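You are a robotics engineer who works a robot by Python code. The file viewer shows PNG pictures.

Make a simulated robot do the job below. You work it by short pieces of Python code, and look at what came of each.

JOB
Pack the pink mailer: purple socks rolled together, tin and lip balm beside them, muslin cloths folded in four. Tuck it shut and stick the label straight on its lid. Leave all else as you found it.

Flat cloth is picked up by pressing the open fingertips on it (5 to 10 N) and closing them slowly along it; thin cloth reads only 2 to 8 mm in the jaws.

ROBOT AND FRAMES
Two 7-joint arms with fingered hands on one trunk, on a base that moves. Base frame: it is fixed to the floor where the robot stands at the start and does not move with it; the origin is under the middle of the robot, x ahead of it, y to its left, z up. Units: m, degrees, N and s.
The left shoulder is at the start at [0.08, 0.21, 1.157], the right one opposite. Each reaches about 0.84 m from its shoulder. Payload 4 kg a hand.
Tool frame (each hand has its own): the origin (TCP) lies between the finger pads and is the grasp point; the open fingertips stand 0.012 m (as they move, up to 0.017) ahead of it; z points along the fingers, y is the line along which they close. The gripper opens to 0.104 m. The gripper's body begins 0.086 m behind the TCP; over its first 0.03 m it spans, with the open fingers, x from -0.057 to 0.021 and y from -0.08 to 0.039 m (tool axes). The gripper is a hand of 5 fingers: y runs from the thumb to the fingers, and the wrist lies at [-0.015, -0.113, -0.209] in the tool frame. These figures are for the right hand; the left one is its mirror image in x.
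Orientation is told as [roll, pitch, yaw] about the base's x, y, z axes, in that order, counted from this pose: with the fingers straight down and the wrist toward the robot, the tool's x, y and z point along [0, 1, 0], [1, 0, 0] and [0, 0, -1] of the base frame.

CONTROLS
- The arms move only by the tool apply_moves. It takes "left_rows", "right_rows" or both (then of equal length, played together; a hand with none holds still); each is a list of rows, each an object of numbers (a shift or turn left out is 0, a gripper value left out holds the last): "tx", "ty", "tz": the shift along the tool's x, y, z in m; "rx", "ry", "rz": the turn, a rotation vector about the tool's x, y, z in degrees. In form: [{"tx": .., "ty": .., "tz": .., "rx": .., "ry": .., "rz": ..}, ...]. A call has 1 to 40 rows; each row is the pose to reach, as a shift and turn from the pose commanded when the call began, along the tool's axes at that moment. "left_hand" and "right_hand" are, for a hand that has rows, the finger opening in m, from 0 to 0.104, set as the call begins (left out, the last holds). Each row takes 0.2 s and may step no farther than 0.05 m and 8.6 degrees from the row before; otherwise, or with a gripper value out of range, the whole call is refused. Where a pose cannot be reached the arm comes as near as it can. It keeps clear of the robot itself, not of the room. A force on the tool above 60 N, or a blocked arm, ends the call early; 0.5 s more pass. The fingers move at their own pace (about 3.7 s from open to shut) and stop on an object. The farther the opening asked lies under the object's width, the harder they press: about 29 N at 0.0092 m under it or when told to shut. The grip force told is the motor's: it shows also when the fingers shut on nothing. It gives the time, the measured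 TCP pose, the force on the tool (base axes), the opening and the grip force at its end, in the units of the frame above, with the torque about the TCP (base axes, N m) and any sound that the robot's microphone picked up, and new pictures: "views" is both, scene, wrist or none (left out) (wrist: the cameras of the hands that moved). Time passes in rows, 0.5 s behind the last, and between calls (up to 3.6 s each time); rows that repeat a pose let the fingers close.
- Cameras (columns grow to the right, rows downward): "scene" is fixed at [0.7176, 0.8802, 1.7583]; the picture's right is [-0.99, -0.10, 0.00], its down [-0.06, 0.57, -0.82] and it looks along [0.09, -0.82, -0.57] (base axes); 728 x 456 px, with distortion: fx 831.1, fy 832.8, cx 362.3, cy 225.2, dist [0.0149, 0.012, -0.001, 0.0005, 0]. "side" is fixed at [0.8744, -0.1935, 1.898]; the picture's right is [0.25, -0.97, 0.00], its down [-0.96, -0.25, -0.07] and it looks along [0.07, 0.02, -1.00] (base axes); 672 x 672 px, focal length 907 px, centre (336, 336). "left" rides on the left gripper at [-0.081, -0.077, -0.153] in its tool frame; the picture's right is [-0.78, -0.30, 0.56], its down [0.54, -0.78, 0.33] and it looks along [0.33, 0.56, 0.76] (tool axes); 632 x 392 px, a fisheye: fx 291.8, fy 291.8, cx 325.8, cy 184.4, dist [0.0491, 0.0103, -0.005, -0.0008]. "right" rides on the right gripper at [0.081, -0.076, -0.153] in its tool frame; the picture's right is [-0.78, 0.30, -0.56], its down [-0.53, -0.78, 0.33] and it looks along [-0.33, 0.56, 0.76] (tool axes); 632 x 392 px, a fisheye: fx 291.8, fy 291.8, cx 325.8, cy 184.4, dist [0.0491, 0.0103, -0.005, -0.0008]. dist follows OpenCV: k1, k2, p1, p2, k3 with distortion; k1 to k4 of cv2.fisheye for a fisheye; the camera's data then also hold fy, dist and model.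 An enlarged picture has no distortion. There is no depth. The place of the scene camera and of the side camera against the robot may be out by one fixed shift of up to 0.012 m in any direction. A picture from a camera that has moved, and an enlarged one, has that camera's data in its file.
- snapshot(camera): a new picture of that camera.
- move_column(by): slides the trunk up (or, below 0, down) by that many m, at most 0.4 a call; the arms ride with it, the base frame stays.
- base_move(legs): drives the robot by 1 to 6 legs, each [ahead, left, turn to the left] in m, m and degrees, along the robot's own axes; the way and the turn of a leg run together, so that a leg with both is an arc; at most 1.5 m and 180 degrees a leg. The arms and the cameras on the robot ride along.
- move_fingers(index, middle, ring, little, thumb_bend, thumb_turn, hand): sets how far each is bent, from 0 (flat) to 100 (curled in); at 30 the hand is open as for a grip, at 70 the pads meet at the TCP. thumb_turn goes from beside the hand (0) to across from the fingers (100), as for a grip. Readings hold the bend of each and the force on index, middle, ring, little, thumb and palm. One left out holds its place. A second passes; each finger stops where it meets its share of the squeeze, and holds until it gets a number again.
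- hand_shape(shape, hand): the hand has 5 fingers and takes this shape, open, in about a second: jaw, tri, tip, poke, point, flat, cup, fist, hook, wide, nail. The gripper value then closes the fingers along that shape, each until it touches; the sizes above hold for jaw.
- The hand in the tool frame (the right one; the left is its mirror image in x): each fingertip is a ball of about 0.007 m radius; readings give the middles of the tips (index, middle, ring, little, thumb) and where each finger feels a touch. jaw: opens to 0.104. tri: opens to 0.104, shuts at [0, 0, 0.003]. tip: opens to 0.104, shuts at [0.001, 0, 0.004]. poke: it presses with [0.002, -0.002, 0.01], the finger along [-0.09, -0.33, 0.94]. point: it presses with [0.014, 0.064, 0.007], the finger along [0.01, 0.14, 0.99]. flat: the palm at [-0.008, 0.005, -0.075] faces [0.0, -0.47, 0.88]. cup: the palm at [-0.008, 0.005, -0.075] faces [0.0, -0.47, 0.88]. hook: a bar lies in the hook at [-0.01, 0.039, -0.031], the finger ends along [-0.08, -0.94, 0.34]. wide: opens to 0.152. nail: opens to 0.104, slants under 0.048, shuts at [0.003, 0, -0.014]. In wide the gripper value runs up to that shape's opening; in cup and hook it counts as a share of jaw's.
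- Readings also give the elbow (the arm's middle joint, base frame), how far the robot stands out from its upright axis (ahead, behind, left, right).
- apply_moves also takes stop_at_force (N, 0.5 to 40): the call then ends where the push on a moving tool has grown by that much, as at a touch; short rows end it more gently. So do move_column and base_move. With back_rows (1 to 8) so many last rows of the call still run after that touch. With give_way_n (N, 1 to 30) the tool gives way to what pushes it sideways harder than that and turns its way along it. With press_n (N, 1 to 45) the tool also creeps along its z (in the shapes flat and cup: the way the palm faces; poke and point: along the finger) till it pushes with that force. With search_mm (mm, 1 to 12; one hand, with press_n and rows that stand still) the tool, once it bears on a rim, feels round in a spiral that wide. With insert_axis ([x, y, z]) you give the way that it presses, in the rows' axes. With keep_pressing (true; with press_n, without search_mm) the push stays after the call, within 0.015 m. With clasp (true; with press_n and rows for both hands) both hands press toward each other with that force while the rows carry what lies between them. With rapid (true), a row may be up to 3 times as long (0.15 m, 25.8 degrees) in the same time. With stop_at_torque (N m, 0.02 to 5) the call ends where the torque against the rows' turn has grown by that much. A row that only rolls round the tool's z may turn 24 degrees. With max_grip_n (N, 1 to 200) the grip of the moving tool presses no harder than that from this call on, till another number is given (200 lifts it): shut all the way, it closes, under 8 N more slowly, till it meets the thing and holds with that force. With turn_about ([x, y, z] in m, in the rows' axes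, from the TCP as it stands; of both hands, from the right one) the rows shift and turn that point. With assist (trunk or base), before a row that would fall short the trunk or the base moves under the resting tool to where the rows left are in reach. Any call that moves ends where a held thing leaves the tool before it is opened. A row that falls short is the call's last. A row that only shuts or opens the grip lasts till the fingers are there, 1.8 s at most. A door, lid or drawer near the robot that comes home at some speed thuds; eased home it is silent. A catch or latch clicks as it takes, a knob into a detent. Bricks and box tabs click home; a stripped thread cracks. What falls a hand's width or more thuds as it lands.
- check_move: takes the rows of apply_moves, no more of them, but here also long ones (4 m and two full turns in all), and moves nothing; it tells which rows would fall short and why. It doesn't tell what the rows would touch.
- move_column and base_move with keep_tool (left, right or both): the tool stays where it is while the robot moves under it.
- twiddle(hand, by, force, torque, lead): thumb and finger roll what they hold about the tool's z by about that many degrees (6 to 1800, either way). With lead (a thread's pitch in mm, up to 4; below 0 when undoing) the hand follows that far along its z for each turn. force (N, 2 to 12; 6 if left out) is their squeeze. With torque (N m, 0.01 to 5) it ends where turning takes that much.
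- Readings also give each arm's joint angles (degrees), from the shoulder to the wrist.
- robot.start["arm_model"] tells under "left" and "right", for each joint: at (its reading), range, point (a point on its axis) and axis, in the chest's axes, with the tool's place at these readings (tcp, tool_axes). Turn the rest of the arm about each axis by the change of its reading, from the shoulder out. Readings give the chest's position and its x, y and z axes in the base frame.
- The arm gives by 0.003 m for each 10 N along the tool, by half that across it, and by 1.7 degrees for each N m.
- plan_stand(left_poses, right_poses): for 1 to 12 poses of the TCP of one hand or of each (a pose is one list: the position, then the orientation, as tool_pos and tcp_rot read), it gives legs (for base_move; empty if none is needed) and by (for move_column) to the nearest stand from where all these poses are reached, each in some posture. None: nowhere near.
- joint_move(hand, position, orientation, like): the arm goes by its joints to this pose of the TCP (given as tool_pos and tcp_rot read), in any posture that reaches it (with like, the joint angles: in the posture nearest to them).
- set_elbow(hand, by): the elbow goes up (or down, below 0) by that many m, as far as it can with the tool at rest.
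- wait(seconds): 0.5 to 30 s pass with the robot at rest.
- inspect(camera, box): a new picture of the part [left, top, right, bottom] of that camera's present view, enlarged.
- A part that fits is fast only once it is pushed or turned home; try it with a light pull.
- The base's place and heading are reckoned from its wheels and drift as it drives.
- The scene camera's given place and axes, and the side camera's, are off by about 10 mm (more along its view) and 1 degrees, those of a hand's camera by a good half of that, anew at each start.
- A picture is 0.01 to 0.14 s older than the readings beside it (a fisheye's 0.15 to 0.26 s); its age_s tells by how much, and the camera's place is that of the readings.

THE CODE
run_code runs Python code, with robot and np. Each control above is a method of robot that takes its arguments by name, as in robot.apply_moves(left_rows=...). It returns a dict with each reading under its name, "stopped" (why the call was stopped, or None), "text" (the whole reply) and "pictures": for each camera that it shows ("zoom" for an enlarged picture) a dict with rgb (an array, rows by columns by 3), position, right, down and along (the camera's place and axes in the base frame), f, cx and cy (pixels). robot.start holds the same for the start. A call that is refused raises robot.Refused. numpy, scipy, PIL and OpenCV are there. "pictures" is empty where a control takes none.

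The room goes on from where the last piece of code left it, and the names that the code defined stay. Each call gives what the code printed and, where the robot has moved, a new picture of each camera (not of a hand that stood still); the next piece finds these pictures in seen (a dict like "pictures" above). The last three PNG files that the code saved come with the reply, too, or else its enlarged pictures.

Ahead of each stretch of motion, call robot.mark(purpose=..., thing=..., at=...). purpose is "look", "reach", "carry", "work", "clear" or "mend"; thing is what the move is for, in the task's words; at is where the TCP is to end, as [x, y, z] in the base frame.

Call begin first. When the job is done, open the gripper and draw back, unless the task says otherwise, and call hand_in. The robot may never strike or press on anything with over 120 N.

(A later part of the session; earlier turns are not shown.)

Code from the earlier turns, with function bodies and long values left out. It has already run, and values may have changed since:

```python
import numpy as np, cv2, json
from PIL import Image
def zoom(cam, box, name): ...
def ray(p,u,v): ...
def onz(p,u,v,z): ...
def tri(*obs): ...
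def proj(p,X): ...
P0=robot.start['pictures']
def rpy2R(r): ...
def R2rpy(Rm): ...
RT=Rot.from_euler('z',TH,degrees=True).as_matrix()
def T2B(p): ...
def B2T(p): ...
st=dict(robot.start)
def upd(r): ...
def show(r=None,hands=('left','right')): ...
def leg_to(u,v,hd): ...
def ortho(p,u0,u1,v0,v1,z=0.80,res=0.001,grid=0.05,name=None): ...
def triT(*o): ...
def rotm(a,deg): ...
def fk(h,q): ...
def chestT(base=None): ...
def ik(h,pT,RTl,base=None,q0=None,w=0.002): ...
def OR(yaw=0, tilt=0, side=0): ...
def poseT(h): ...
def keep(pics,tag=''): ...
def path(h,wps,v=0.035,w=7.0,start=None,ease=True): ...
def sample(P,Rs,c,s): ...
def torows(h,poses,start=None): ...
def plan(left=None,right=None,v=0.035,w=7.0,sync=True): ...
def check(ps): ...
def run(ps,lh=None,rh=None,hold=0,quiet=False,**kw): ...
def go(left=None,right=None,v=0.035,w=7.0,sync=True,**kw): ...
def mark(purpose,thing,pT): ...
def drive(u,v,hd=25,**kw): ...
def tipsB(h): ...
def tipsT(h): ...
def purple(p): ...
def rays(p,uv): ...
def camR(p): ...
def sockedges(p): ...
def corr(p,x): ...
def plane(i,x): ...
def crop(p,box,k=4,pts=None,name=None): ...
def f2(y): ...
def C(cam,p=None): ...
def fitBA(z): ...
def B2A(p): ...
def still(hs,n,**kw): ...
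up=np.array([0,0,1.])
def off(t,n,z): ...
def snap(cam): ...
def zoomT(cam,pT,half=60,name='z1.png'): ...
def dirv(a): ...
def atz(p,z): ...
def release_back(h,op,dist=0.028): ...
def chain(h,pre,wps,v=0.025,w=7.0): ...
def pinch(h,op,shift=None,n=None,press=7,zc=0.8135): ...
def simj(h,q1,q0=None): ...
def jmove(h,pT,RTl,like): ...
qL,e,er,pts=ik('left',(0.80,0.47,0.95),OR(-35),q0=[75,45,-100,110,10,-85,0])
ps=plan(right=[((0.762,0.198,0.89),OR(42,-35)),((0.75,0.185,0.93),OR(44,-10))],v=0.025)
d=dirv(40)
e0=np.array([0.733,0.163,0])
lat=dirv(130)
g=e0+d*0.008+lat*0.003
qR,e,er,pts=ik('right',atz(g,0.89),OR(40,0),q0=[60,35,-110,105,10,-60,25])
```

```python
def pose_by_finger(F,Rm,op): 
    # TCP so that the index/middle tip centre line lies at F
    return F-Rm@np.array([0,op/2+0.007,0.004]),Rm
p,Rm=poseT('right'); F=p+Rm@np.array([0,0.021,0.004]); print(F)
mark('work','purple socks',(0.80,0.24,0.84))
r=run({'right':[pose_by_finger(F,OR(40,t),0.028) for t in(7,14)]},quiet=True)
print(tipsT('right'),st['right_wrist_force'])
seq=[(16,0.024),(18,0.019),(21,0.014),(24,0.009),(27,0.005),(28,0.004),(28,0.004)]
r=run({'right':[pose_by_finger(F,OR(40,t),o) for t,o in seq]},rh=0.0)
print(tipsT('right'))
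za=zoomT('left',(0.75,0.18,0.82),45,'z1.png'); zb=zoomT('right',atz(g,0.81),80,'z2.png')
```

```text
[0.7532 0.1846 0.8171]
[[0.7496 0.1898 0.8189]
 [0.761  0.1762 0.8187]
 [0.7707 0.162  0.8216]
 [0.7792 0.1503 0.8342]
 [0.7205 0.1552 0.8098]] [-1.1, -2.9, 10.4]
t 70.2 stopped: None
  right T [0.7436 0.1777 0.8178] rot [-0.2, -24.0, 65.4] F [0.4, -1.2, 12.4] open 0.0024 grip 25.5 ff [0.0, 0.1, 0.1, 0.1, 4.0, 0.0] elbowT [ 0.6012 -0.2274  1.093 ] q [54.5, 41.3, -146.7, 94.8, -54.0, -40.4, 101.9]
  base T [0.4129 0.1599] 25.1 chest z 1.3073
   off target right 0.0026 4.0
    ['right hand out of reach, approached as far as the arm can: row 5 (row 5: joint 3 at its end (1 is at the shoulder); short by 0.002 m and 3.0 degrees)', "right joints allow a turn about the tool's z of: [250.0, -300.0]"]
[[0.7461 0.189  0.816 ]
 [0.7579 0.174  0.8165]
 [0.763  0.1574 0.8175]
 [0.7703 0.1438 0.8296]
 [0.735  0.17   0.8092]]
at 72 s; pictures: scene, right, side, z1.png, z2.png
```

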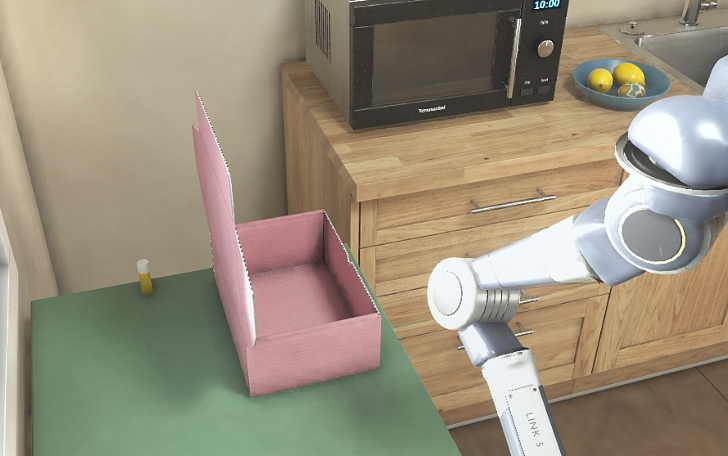

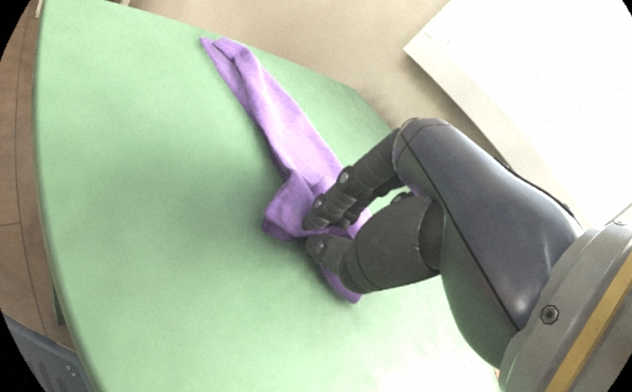

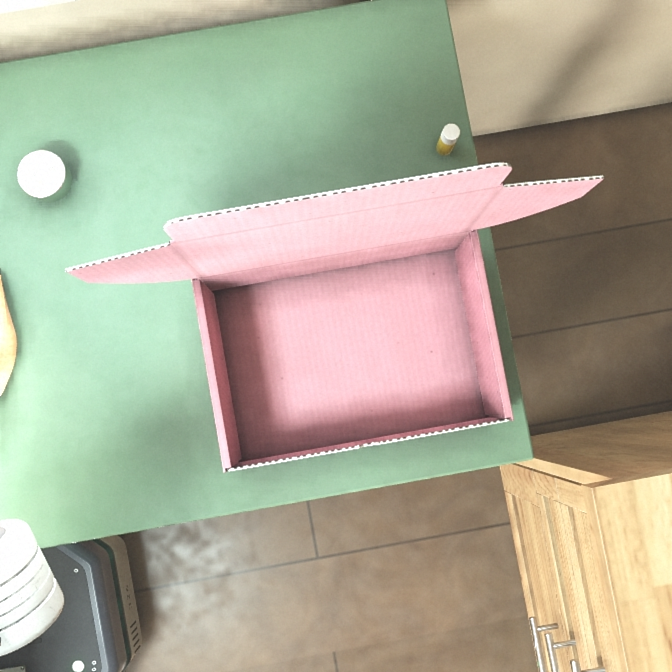

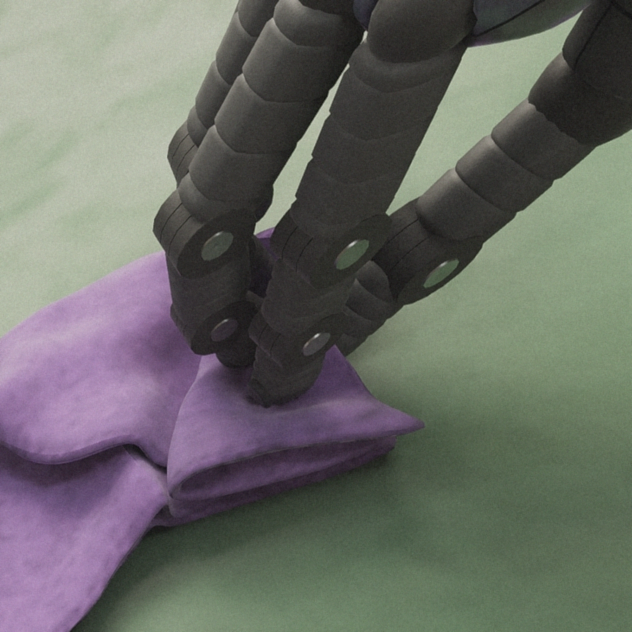

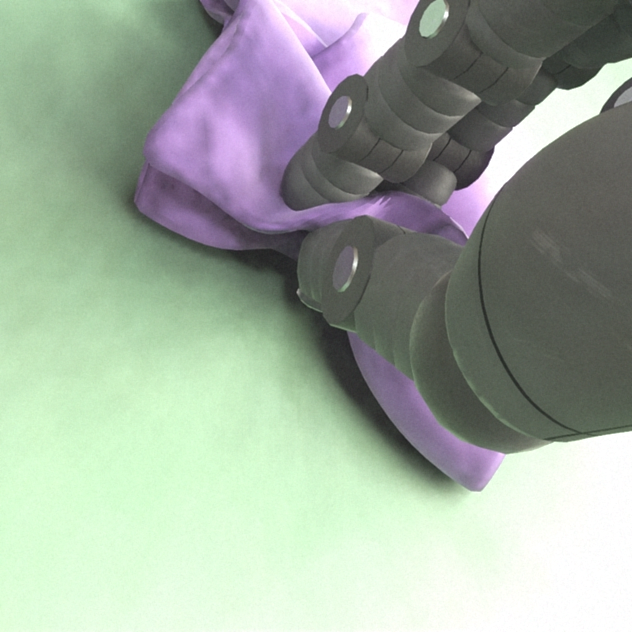

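```python
p1=poseT('right')[0]; d=dirv(50)
ps=plan(right=[(atz(p1+d*0.006,0.838),OR(42,12)),(atz(p1+d*0.028,0.858),OR(48,-8))],v=0.012,w=6)
print(check(ps).split('\n')[0]); r=run(ps)
za=zoomT('left',(0.76,0.19,0.83),45,'z1.png'); zb=zoomT('right',(0.755,0.19,0.83),80,'z2.png')
```

```text
every row is in reach
t 73.7 stopped: None
  right T [0.7628 0.199  0.8535] rot [0.0, 7.9, 72.6] F [-0.6, 0.4, -0.5] open 0.0 grip 29.4 ff [0.1, 0.0, 0.0, 0.1, 0.0, 0.0] elbowT [ 0.7542 -0.1431  1.204 ] q [16.0, 67.8, -122.8, 96.8, 31.2, -46.2, 64.5]
  base T [0.4129 0.1599] 25.1 chest z 1.3074
   off target right 0.0047 0.4
    ["right joints allow a turn about the tool's z of: [150.0, -30.0]"]
at 74 s; pictures: scene, right, side, z1.png, z2.png
```

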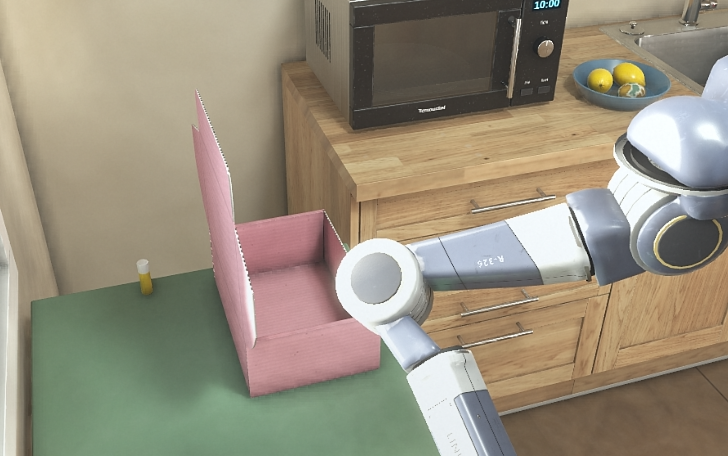

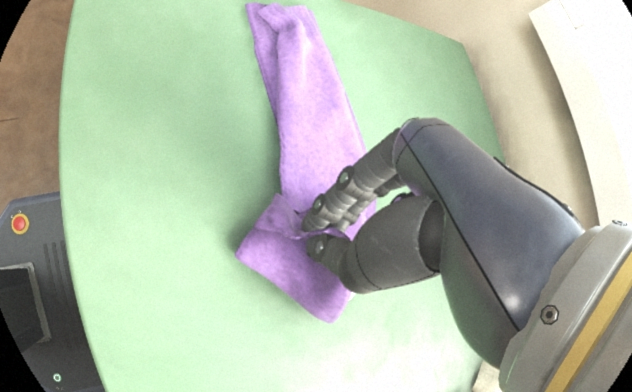

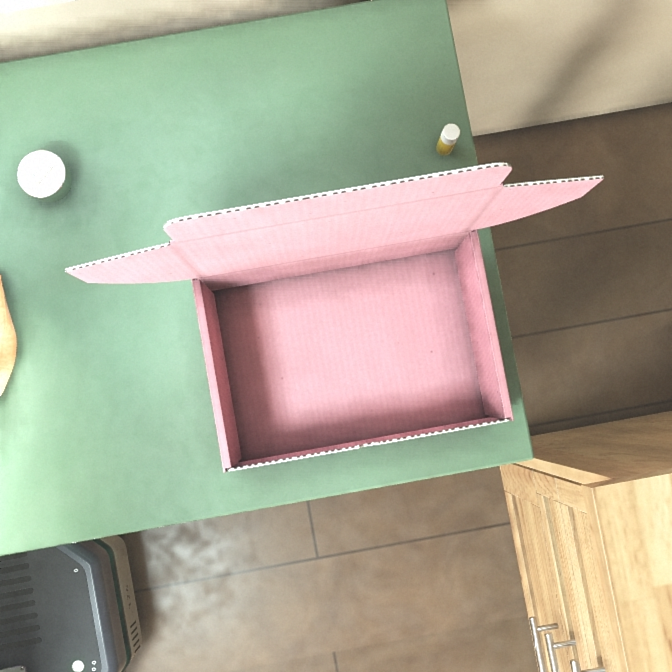

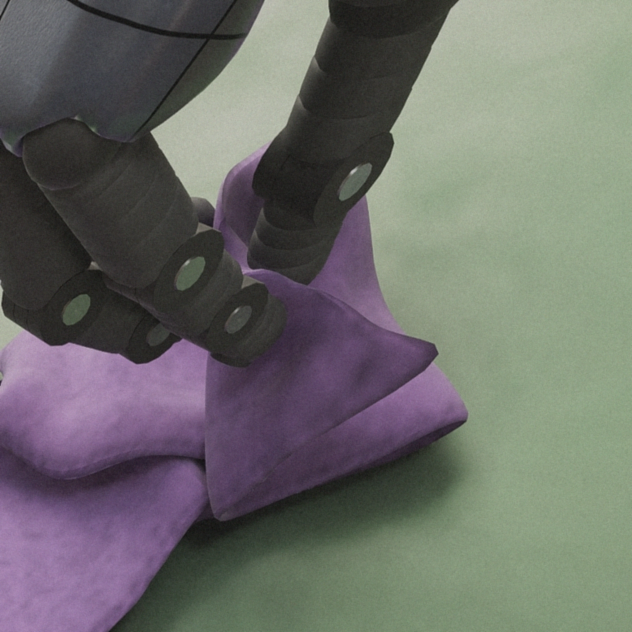

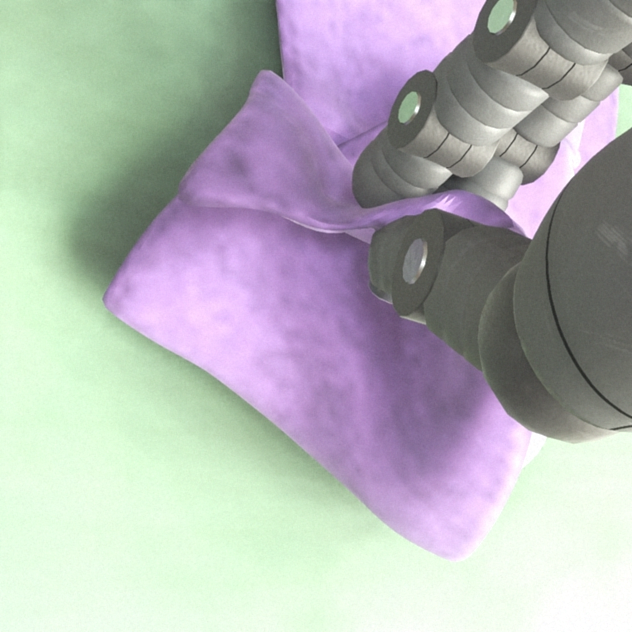

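```python
d=dirv(43)
ps=plan(right=[(atz(e0+d*0.06,0.846),OR(48,-18)),(atz(e0+d*0.073,0.832),OR(48,-25))],v=0.012,w=6)
print(check(ps).split('\n')[0]); r=run(ps,quiet=True)
za=zoomT('left',(0.77,0.20,0.83),45,'z1.png')
pre,kw=release_back('right',0.034,0.022)
poses=chain('right',pre,[(atz(e0+d*0.06,0.875),OR(46,-10)),(atz(e0+d*0.028,0.855),OR(44,0))])
print(check({'right':poses}).split('\n')[0])
r=run({'right':poses},**kw)
za=zoomT('left',(0.77,0.19,0.82),45,'z2.png')
im=ortho(snap('right'),0.65,0.92,0.08,0.35,z=0.815,res=0.0004,name='o2.png')
```

```text
every row is in reach
every row is in reach
t 77.5 stopped: None
  right T [0.753  0.1816 0.8542] rot [0.1, -0.2, 69.2] F [0.9, 0.0, -0.6] open 0.0367 grip 0.1 ff [0.1, 0.0, 0.1, 0.0, 0.0, 0.0] elbowT [ 0.7288 -0.181   1.184 ] q [25.4, 63.3, -128.7, 103.4, 9.9, -47.3, 76.9]
  base T [0.4128 0.1598] 25.1 chest z 1.3074
    ["right joints allow a turn about the tool's z of: [100.0, -50.0]"]
at 77 s; pictures: scene, right, side, z1.png, z2.png, o2.png
```

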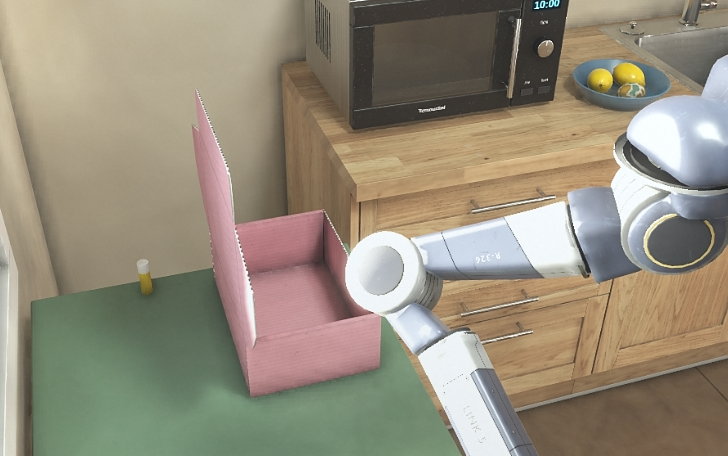

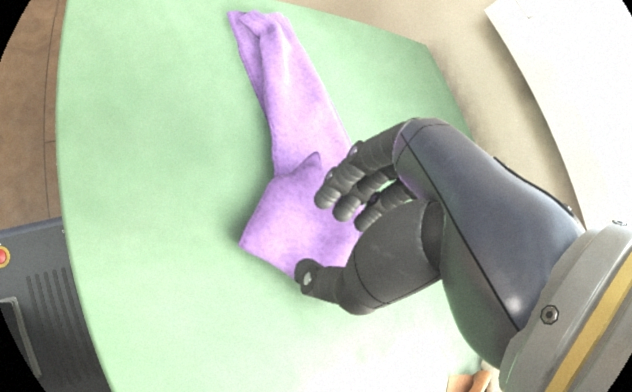

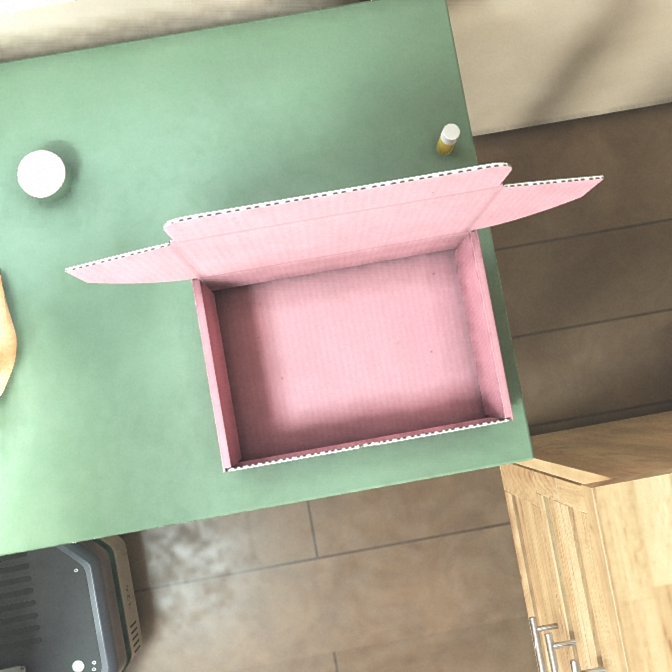

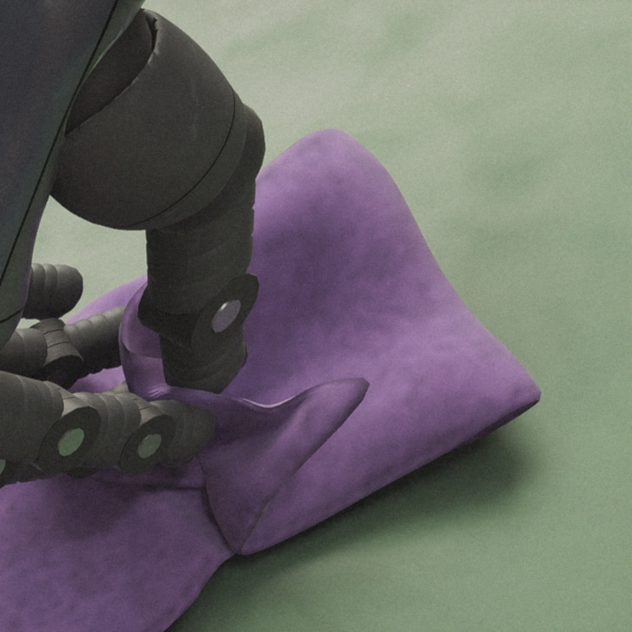

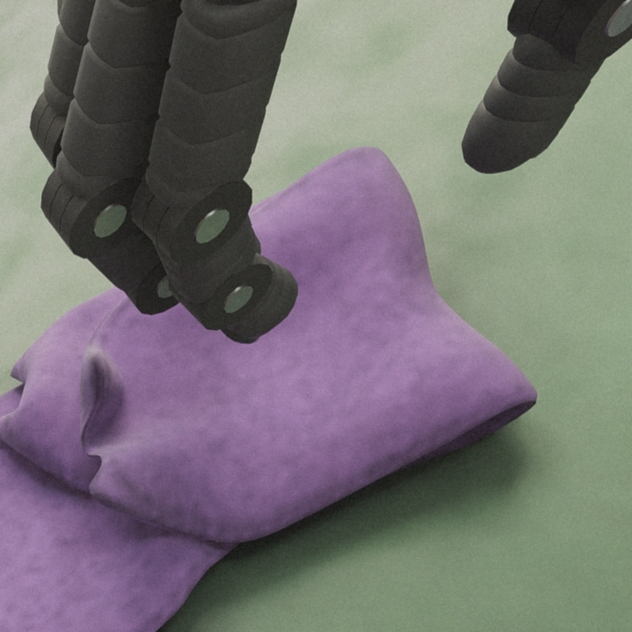

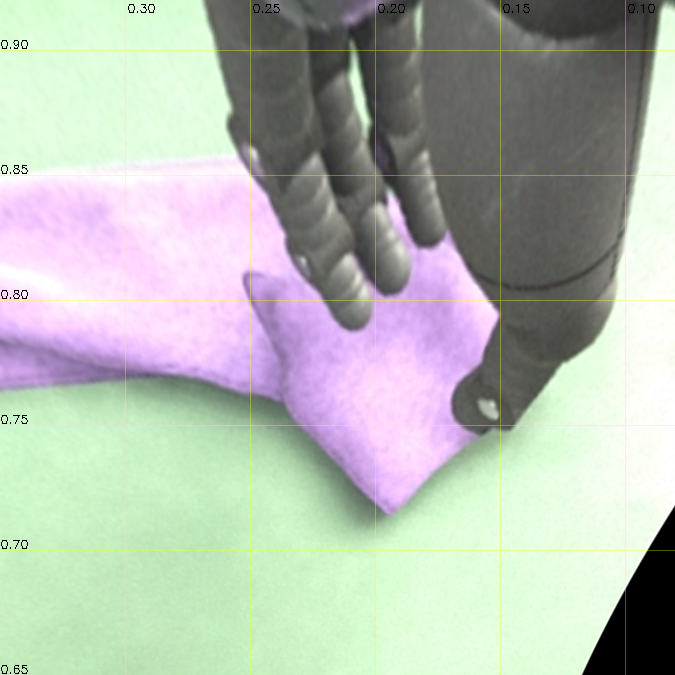

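```python
d=dirv(46); lat=dirv(136); e0=np.array([0.743,0.163,0])
F=atz(e0+d*0.055+lat*0.004,0.8155)
pz=pose_by_finger(F,OR(46,6),0.054)
r=go(right=[(pz[0]+up*0.03,pz[1]),(pz[0]+up*0.012,pz[1]),pz],v=0.008,rh=0.054)
print(tipsT('right'))
ops=[0.052,0.047,0.0415,0.036,0.030,0.026,0.024]
r=run({'right':[pose_by_finger(F,OR(46,6),o) for o in ops]},rh=0.024)
print(tipsT('right'))
za=zoomT('left',(0.77,0.19,0.82),45,'z1.png'); zb=zoomT('right',(0.77,0.19,0.82),80,'z2.png')
```

```text
t 79.1 stopped: None
  right T [0.7552 0.1811 0.8168] rot [-0.1, -6.0, 70.9] F [1.4, -1.7, 1.5] open 0.0533 grip 0.0 ff [0.1, 0.1, 0.0, 0.1, 0.0, 0.0] elbowT [ 0.6939 -0.1967  1.145 ] q [32.2, 54.6, -133.0, 97.1, -7.2, -40.1, 79.6]
  base T [0.4128 0.1598] 25.1 chest z 1.3074
    ["right joints allow a turn about the tool's z of: [160.0, -320.0]"]
[[0.7752 0.2101 0.8162]
 [0.7871 0.1981 0.8168]
 [0.7977 0.1872 0.8212]
 [0.8096 0.1763 0.832 ]
 [0.7316 0.156  0.8102]]
t 81.0 stopped: None
  right T [0.7648 0.1904 0.8175] rot [-0.1, -6.0, 70.9] F [0.0, -1.2, 1.9] open 0.0134 grip 1.3 ff [0.0, 0.1, 0.0, 0.1, 0.0, 0.0] elbowT [ 0.7025 -0.1853  1.148 ] q [28.9, 55.3, -131.0, 95.2, -5.1, -39.7, 79.8]
  base T [0.4128 0.1598] 25.1 chest z 1.3078
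    ["right joints allow a turn about the tool's z of: [160.0, -320.0]"]
[[0.7694 0.2046 0.8151]
 [0.7823 0.1932 0.8154]
 [0.7916 0.1792 0.8184]
 [0.8027 0.1696 0.8309]
 [0.7567 0.181  0.8129]]
at 81 s; pictures: scene, right, side, z1.png, z2.png
```

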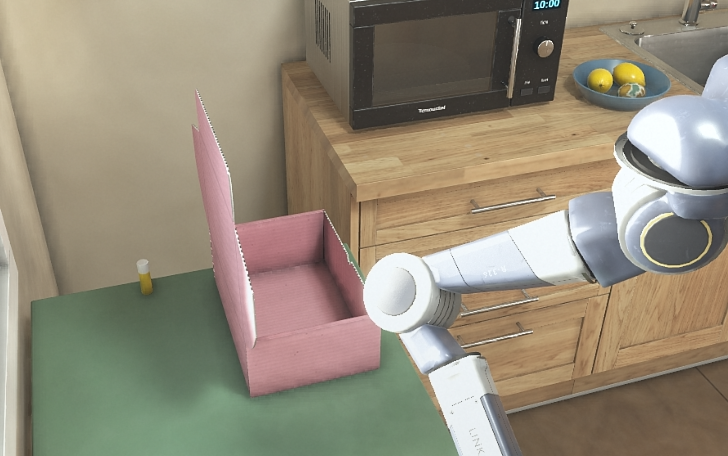

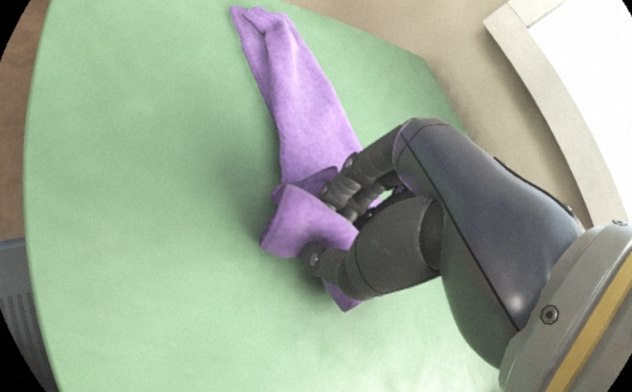

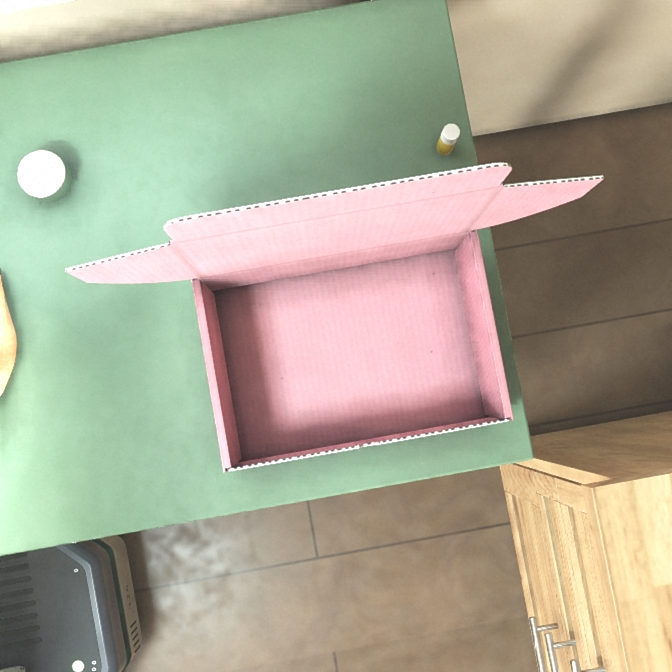

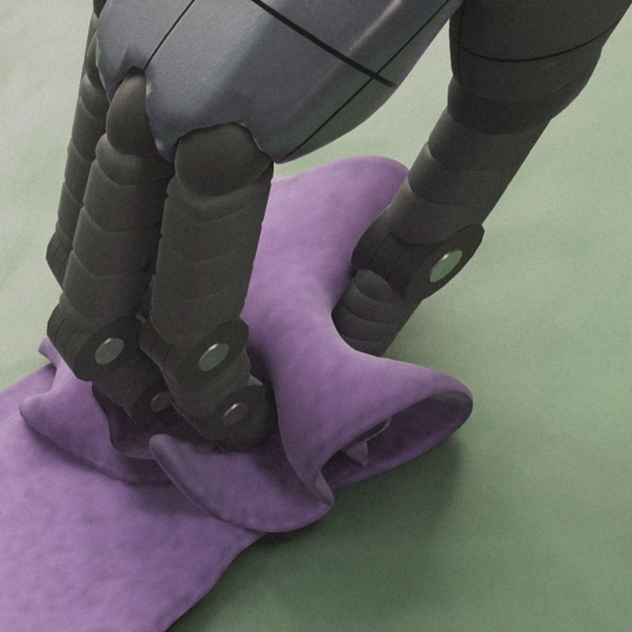

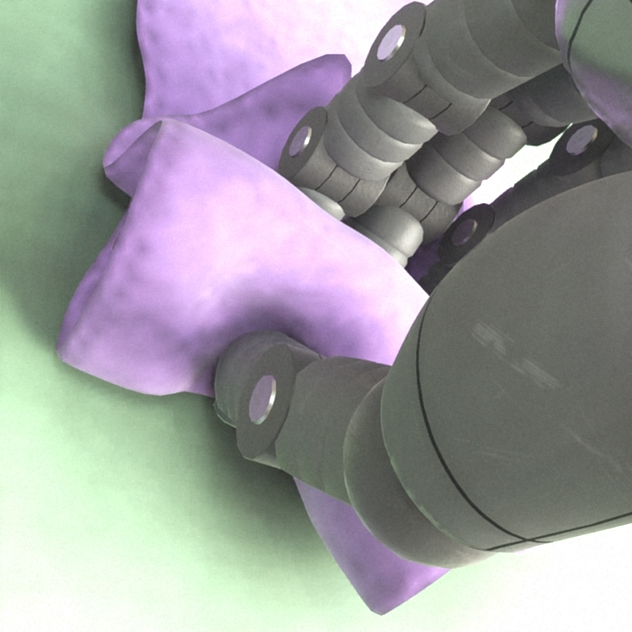

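```python
r=run({'right':[pose_by_finger(F,OR(46,6),o) for o in(0.016,0.012,0.01)]},rh=0.0)
p1=poseT('right')[0]; d=dirv(56)
ps=plan(right=[(atz(p1+d*0.006,0.836),OR(48,-6)),(atz(p1+d*0.028,0.853),OR(55,-24))],v=0.012,w=6)
print(check(ps).split('\n')[0]); r=run(ps)
za=zoomT('left',(0.78,0.21,0.83),50,'z1.png'); zb=zoomT('right',(0.775,0.205,0.83),80,'z2.png')
```

```text
t 82.3 stopped: None
  right T [0.7698 0.1969 0.8186] rot [-0.1, -6.0, 71.0] F [0.9, -0.8, 2.5] open 0.0069 grip 29.1 ff [0.1, 0.1, 0.1, 0.1, 0.0, 0.0] elbowT [ 0.7064 -0.1793  1.148 ] q [27.3, 55.4, -129.7, 94.2, -3.8, -39.5, 79.3]
  base T [0.4128 0.1598] 25.1 chest z 1.3078
    ["right joints allow a turn about the tool's z of: [160.0, -320.0]"]
every row is in reach
t 84.5 stopped: None
  right T [0.7861 0.2209 0.8524] rot [0.0, 23.8, 80.0] F [0.9, -0.9, -1.3] open 0.0011 grip 28.9 ff [0.0, 0.1, 0.1, 0.0, 0.0, 0.1] elbowT [ 0.7848 -0.0515  1.262 ] q [-2.7, 79.1, -123.9, 77.8, 75.4, -43.8, 36.8]
  base T [0.4128 0.1598] 25.1 chest z 1.3073
    ["right joints allow a turn about the tool's z of: [120.0, -90.0]"]
at 84 s; pictures: scene, right, side, z1.png, z2.png
```

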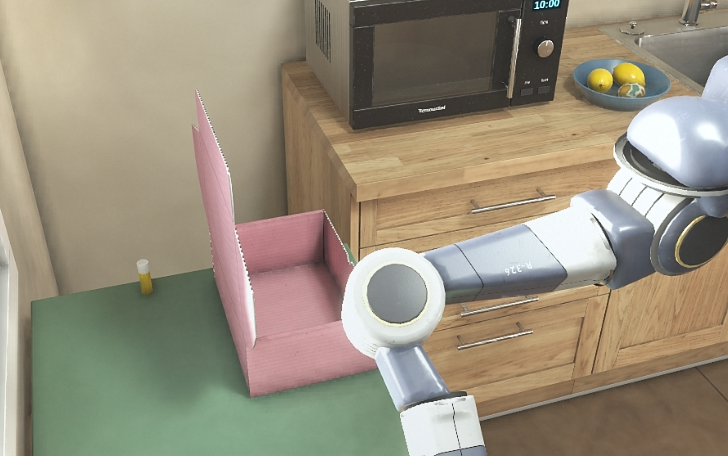

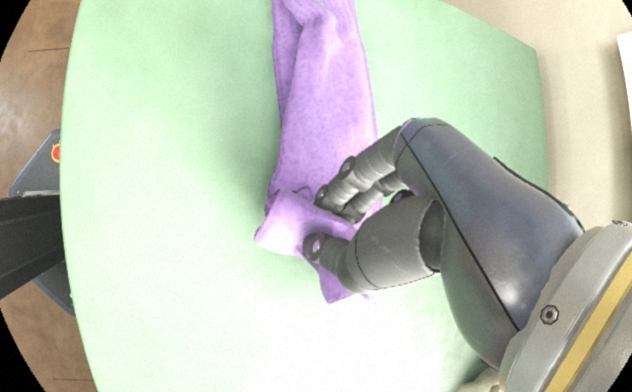

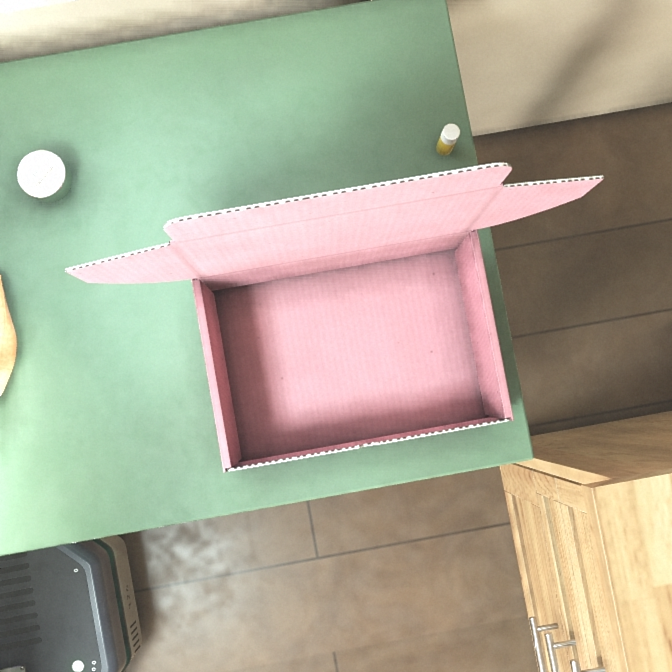

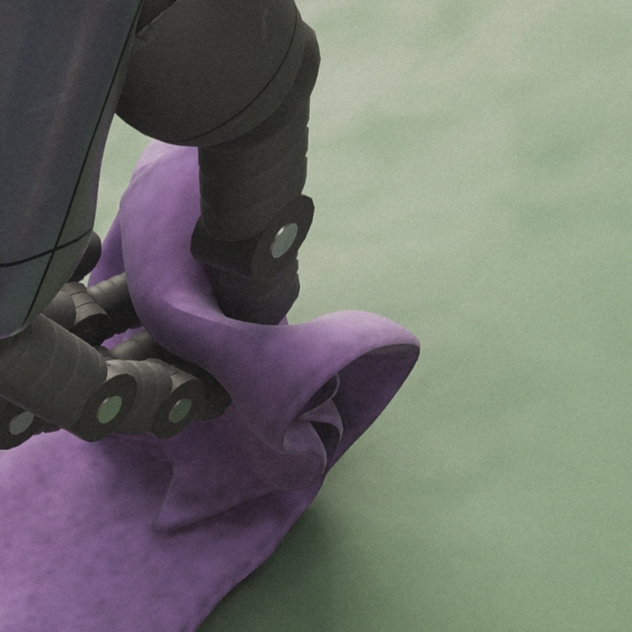

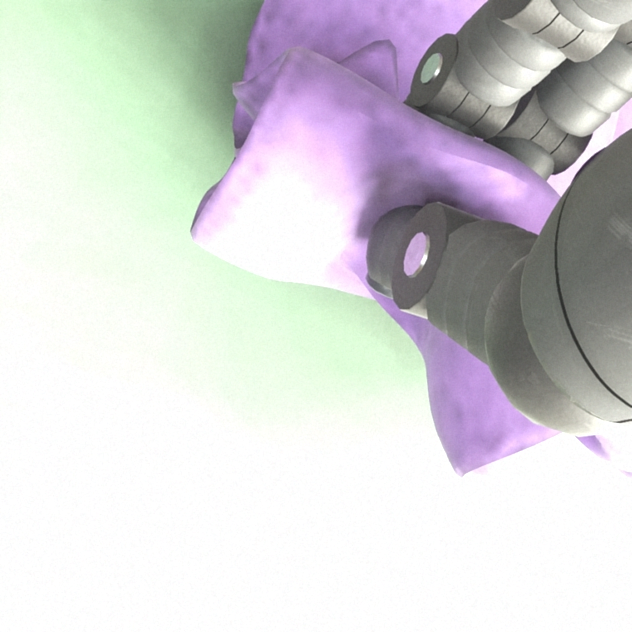

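```python
ps=plan(right=[(atz(p1+d*0.050,0.848),OR(61,-42)),(atz(p1+d*0.064,0.834),OR(66,-58))],v=0.012,w=6)
print(check(ps).split('\n')[0]); r=run(ps)
za=zoomT('left',(0.80,0.24,0.83),50,'z1.png')
pre,kw=release_back('right',0.05,0.03)
poses=chain('right',pre,[(atz(p1+d*0.08,0.895),OR(68,-30)),(atz(p1+d*0.05,0.885),OR(70,5))])
print(check({'right':poses}).split('\n')[0])
```

```text
right hand would fall short: row 7 (row 7: joint 4 at its end (1 is at the shoulder); short by 0.004 m and 2.0 degrees; the last pose is in reach with the trunk moved by -0.05 m; with assist the robot looks for a place from which the rows are in reach)
t 87.0 stopped: None
  right T [0.8036 0.2475 0.8359] rot [0.2, 55.8, 90.6] F [-1.4, 1.1, -1.2] open 0.0014 grip 29.1 ff [0.0, 0.1, 0.1, 0.0, 0.0, 0.1] elbowT [0.7007 0.1256 1.189 ] q [-43.3, 65.2, -111.3, 5.4, 103.6, -81.3, -14.8]
  base T [0.4128 0.1598] 25.1 chest z 1.3079
   off target right 0.0037 2.3
    ['right hand out of reach, approached as far as the arm can: row 7 (row 7: joint 4 at its end (1 is at the shoulder); short by 0.004 m and 2.0 degrees)', "right joints allow a turn about the tool's z of: [40.0, 0.0]"]
right hand would fall short: row 4, 5 (row 4: joint 4 at its end (1 is at the shoulder); short by 0.008 m and 0.0 degrees; another posture of the arm reaches the last pose; with assist the robot looks for a place from which the rows are in reach)
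at 87 s; pictures: scene, right, side, z1.png
```

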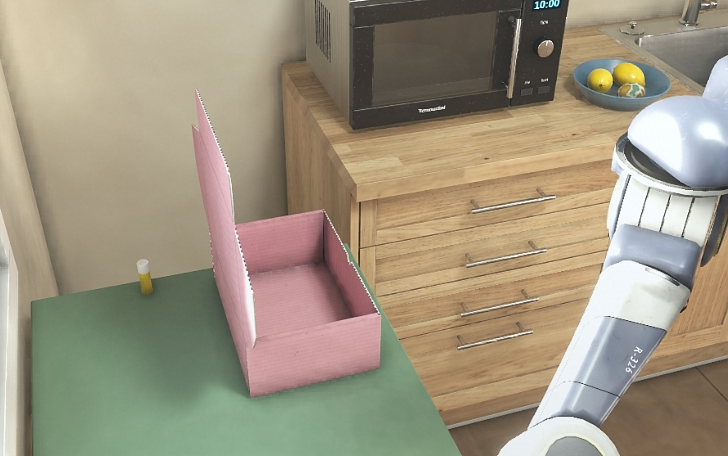

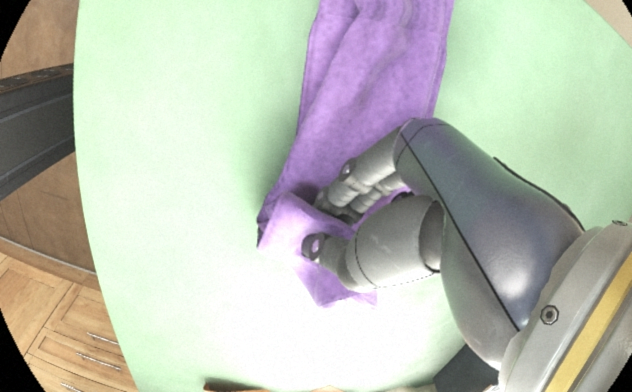

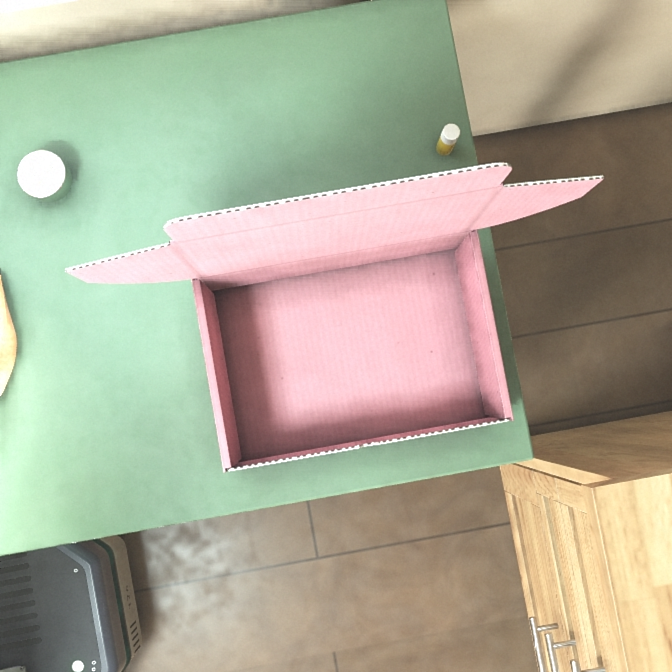

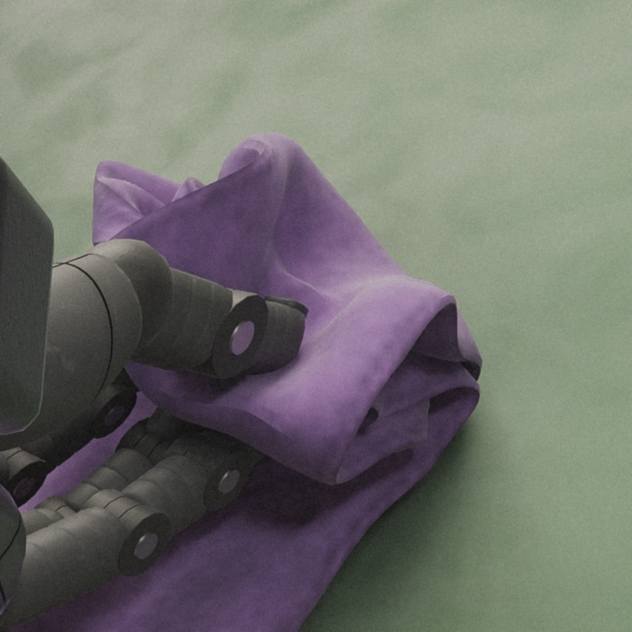

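```python
p,Rm=poseT('right'); d=dirv(66)
pre=[(p+up*0.002,Rm),(p+up*0.004+d*0.003,OR(66,-54)),(p+up*0.007+d*0.012,OR(66,-50)),(p+up*0.011+d*0.023,OR(66,-45)),(p+up*0.017+d*0.034,OR(66,-40)),(p+up*0.032+d*0.04,OR(66,-35))]
poses=chain('right',pre,[(atz(p+d*0.025,0.905),OR(62,-20)),((0.80,0.09,0.925),OR(45,0))],v=0.035)
print(check({'right':poses}).split('\n')[0])
mark('clear','purple socks',(0.80,0.09,0.925))
r=run({'right':poses},rh=0.035)
za=zoomT('left',(0.80,0.24,0.82),50,'z1.png')
im=ortho(snap('left'),0.68,0.92,0.12,0.48,z=0.82,res=0.0005,name='o1.png')
zb=zoomT('right',(0.80,0.24,0.82),60,'z2.png')
```

```text
every row is in reach
t 91.2 stopped: None
  right T [0.7998 0.0892 0.9249] rot [0.0, 0.1, 70.1] F [-0.6, 0.6, 0.7] open 0.0346 grip 0.0 ff [0.0, 0.0, 0.0, 0.1, 0.0, 0.0] elbowT [ 0.6988 -0.2619  1.282 ] q [42.2, 82.8, -127.8, 112.6, 27.6, -33.3, 62.3]
  base T [0.4128 0.1598] 25.1 chest z 1.3074
    ["right joints allow a turn about the tool's z of: [130.0, -30.0]"]
at 91 s; pictures: scene, right, side, z1.png, o1.png, z2.png
```

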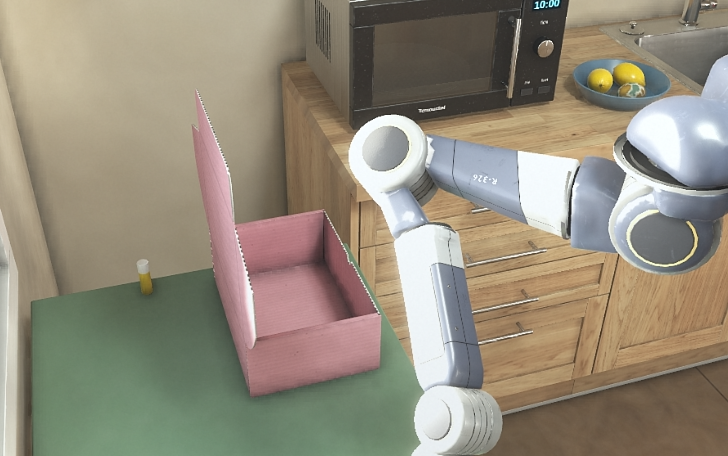

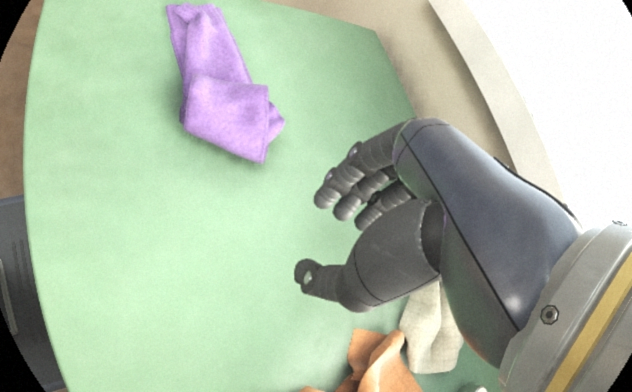

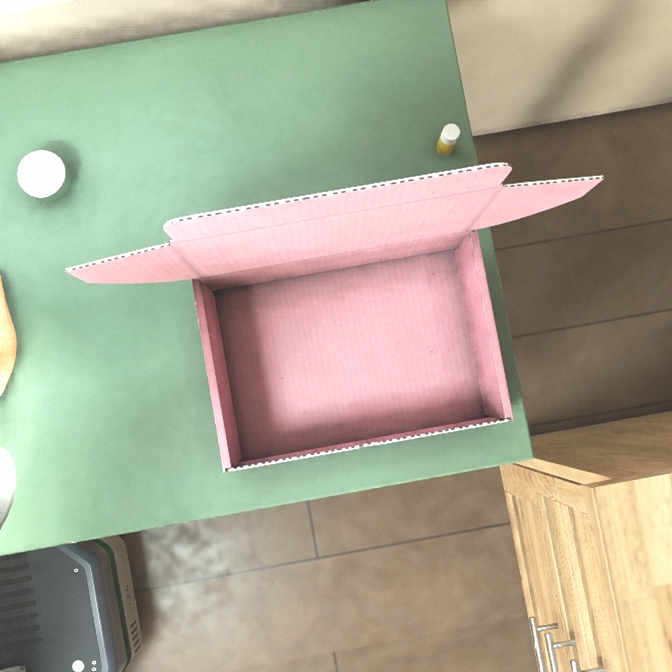

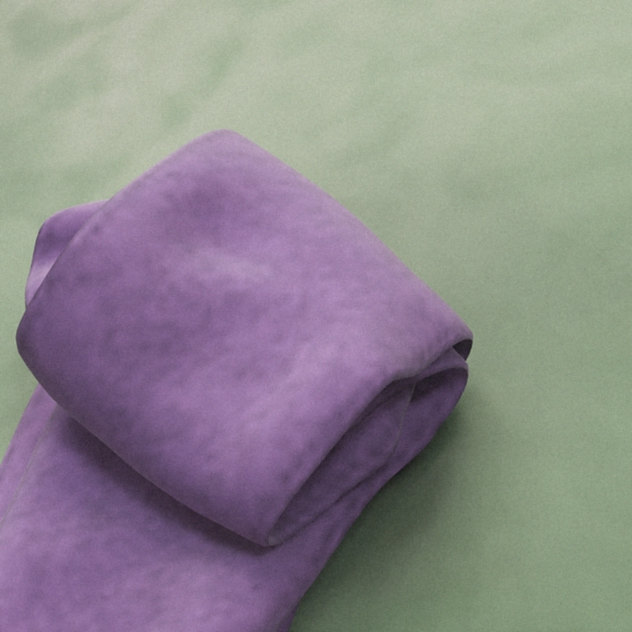

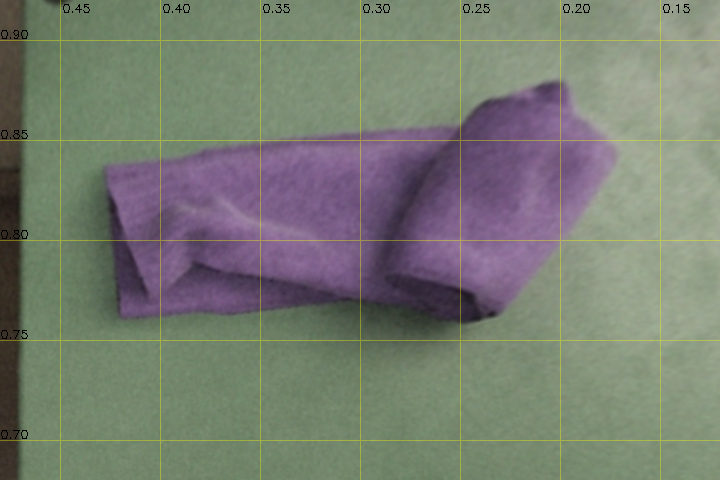

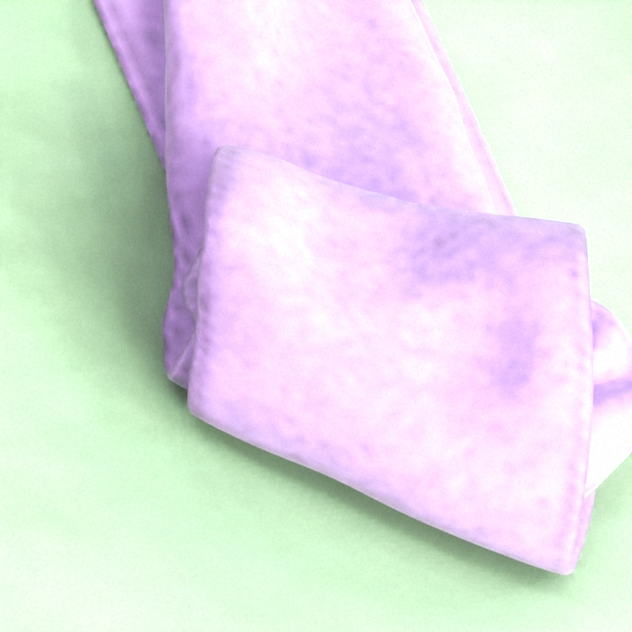

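```python
seq=[((0.81,0.25,0.88),-118,-10),((0.808,0.236,0.815),-118,-10),((0.816,0.27,0.85),-104,15),((0.815,0.31,0.84),-88,42),((0.81,0.31,0.815),-88,-12),((0.805,0.39,0.84),-85,42)]
q=np.array(st['left_joint angles'])
for p,ya,ti in seq:
    q,e,er,pts=ik('left',p,OR(ya,ti),q0=q); print(q.round(0),round(e,4),round(er,1),'elbow',pts[3].round(2),'wrist',pts[5].round(2))
ps=plan(left=[(p,OR(ya,ti)) for p,ya,ti in seq[:4]],v=0.04,w=8)
print(len(ps['left']),check(ps))
```

```text
[ 38.  46. -84.  82.  72. -83. -78.] 0.0 0.0 elbow [0.64 0.52 1.1 ] wrist [0.86 0.31 1.11]
[ 34.  42. -86.  72.  70. -75. -83.] 0.0 0.0 elbow [0.64 0.5  1.08] wrist [0.86 0.3  1.04]
[ 49.  36. -75.  66.  88. -82. -98.] 0.0 0.0 elbow [0.59 0.52 1.06] wrist [0.87 0.43 1.02]
[  56.   29.  -63.   46.  105.  -92. -118.] 0.0 0.0 elbow [0.55 0.5  1.04] wrist [0.82 0.53 0.92]
[ 55.  25. -77.  82.  48. -80. -71.] 0.0 0.0 elbow [0.54 0.49 1.03] wrist [0.82 0.38 1.04]
[  57.   31.  -47.   38.   94. -103. -122.] 0.0 0.0 elbow [0.55 0.5  1.04] wrist [0.8  0.61 0.92]
21 every row is in reach
left fingertips at the last pose, as now bent (base frame): [[0.613, 0.601, 0.856], [0.628, 0.609, 0.857], [0.642, 0.618, 0.86], [0.652, 0.632, 0.87], [0.598, 0.644, 0.818]]
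at 91 s; pictures: scene, side
```

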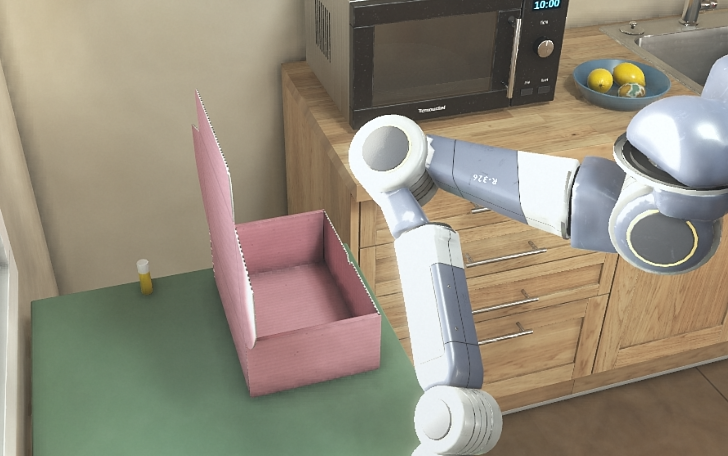

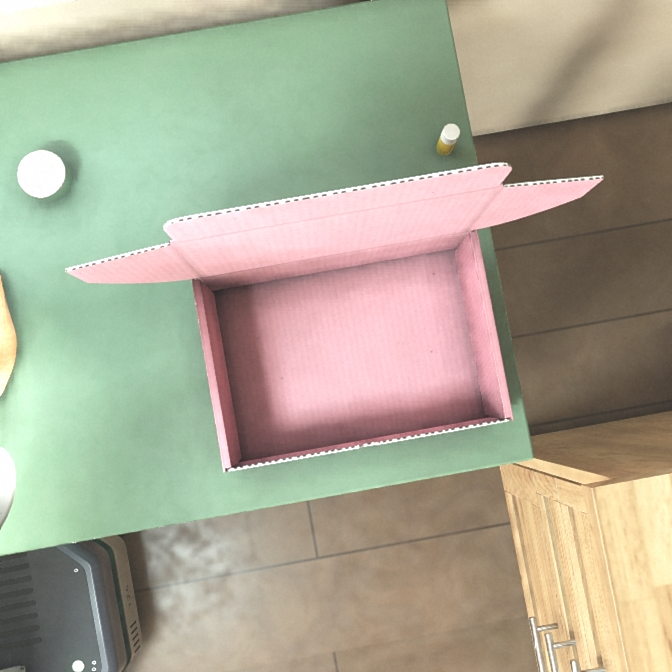

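```python
s1=snap('scene'); d1=snap('side')
a=np.hstack([crop(P0['scene'],(180,80,400,410),2),crop(s1,(180,80,400,410),2)])
Image.fromarray(a).save('o1.png')
g0=cv2.cvtColor(P0['side']['rgb'],cv2.COLOR_RGB2GRAY); g1=cv2.cvtColor(d1['rgb'],cv2.COLOR_RGB2GRAY)
Image.fromarray(np.dstack([g0,g1,g1])).save('o2.png')
for nm,q,z in [('wingL',(67,270),1.07),('wingR',(603,178),1.07),('tuckL',(168,224),1.187),('tuckR',(508,165),1.187),('BL',(193,280),0.912),('BR',(478,231),0.912),('FL',(225,471),0.912),('FR',(511,419),0.912)]:
    print(nm,B2T(onz(P0['side'],*q,z)))
```

```text
wingL [ 0.8723 -0.3226  1.07  ]
wingR [ 0.8687 -0.8251  1.07  ]
tuckL [ 0.8715 -0.4386  1.187 ]
tuckR [ 0.8701 -0.7131  1.187 ]
BL [ 0.8676 -0.4142  0.912 ]
BR [ 0.8653 -0.7316  0.912 ]
FL [ 0.6569 -0.4135  0.912 ]
FR [ 0.6568 -0.7278  0.912 ]
at 91 s; pictures: o1.png, o2.png
```

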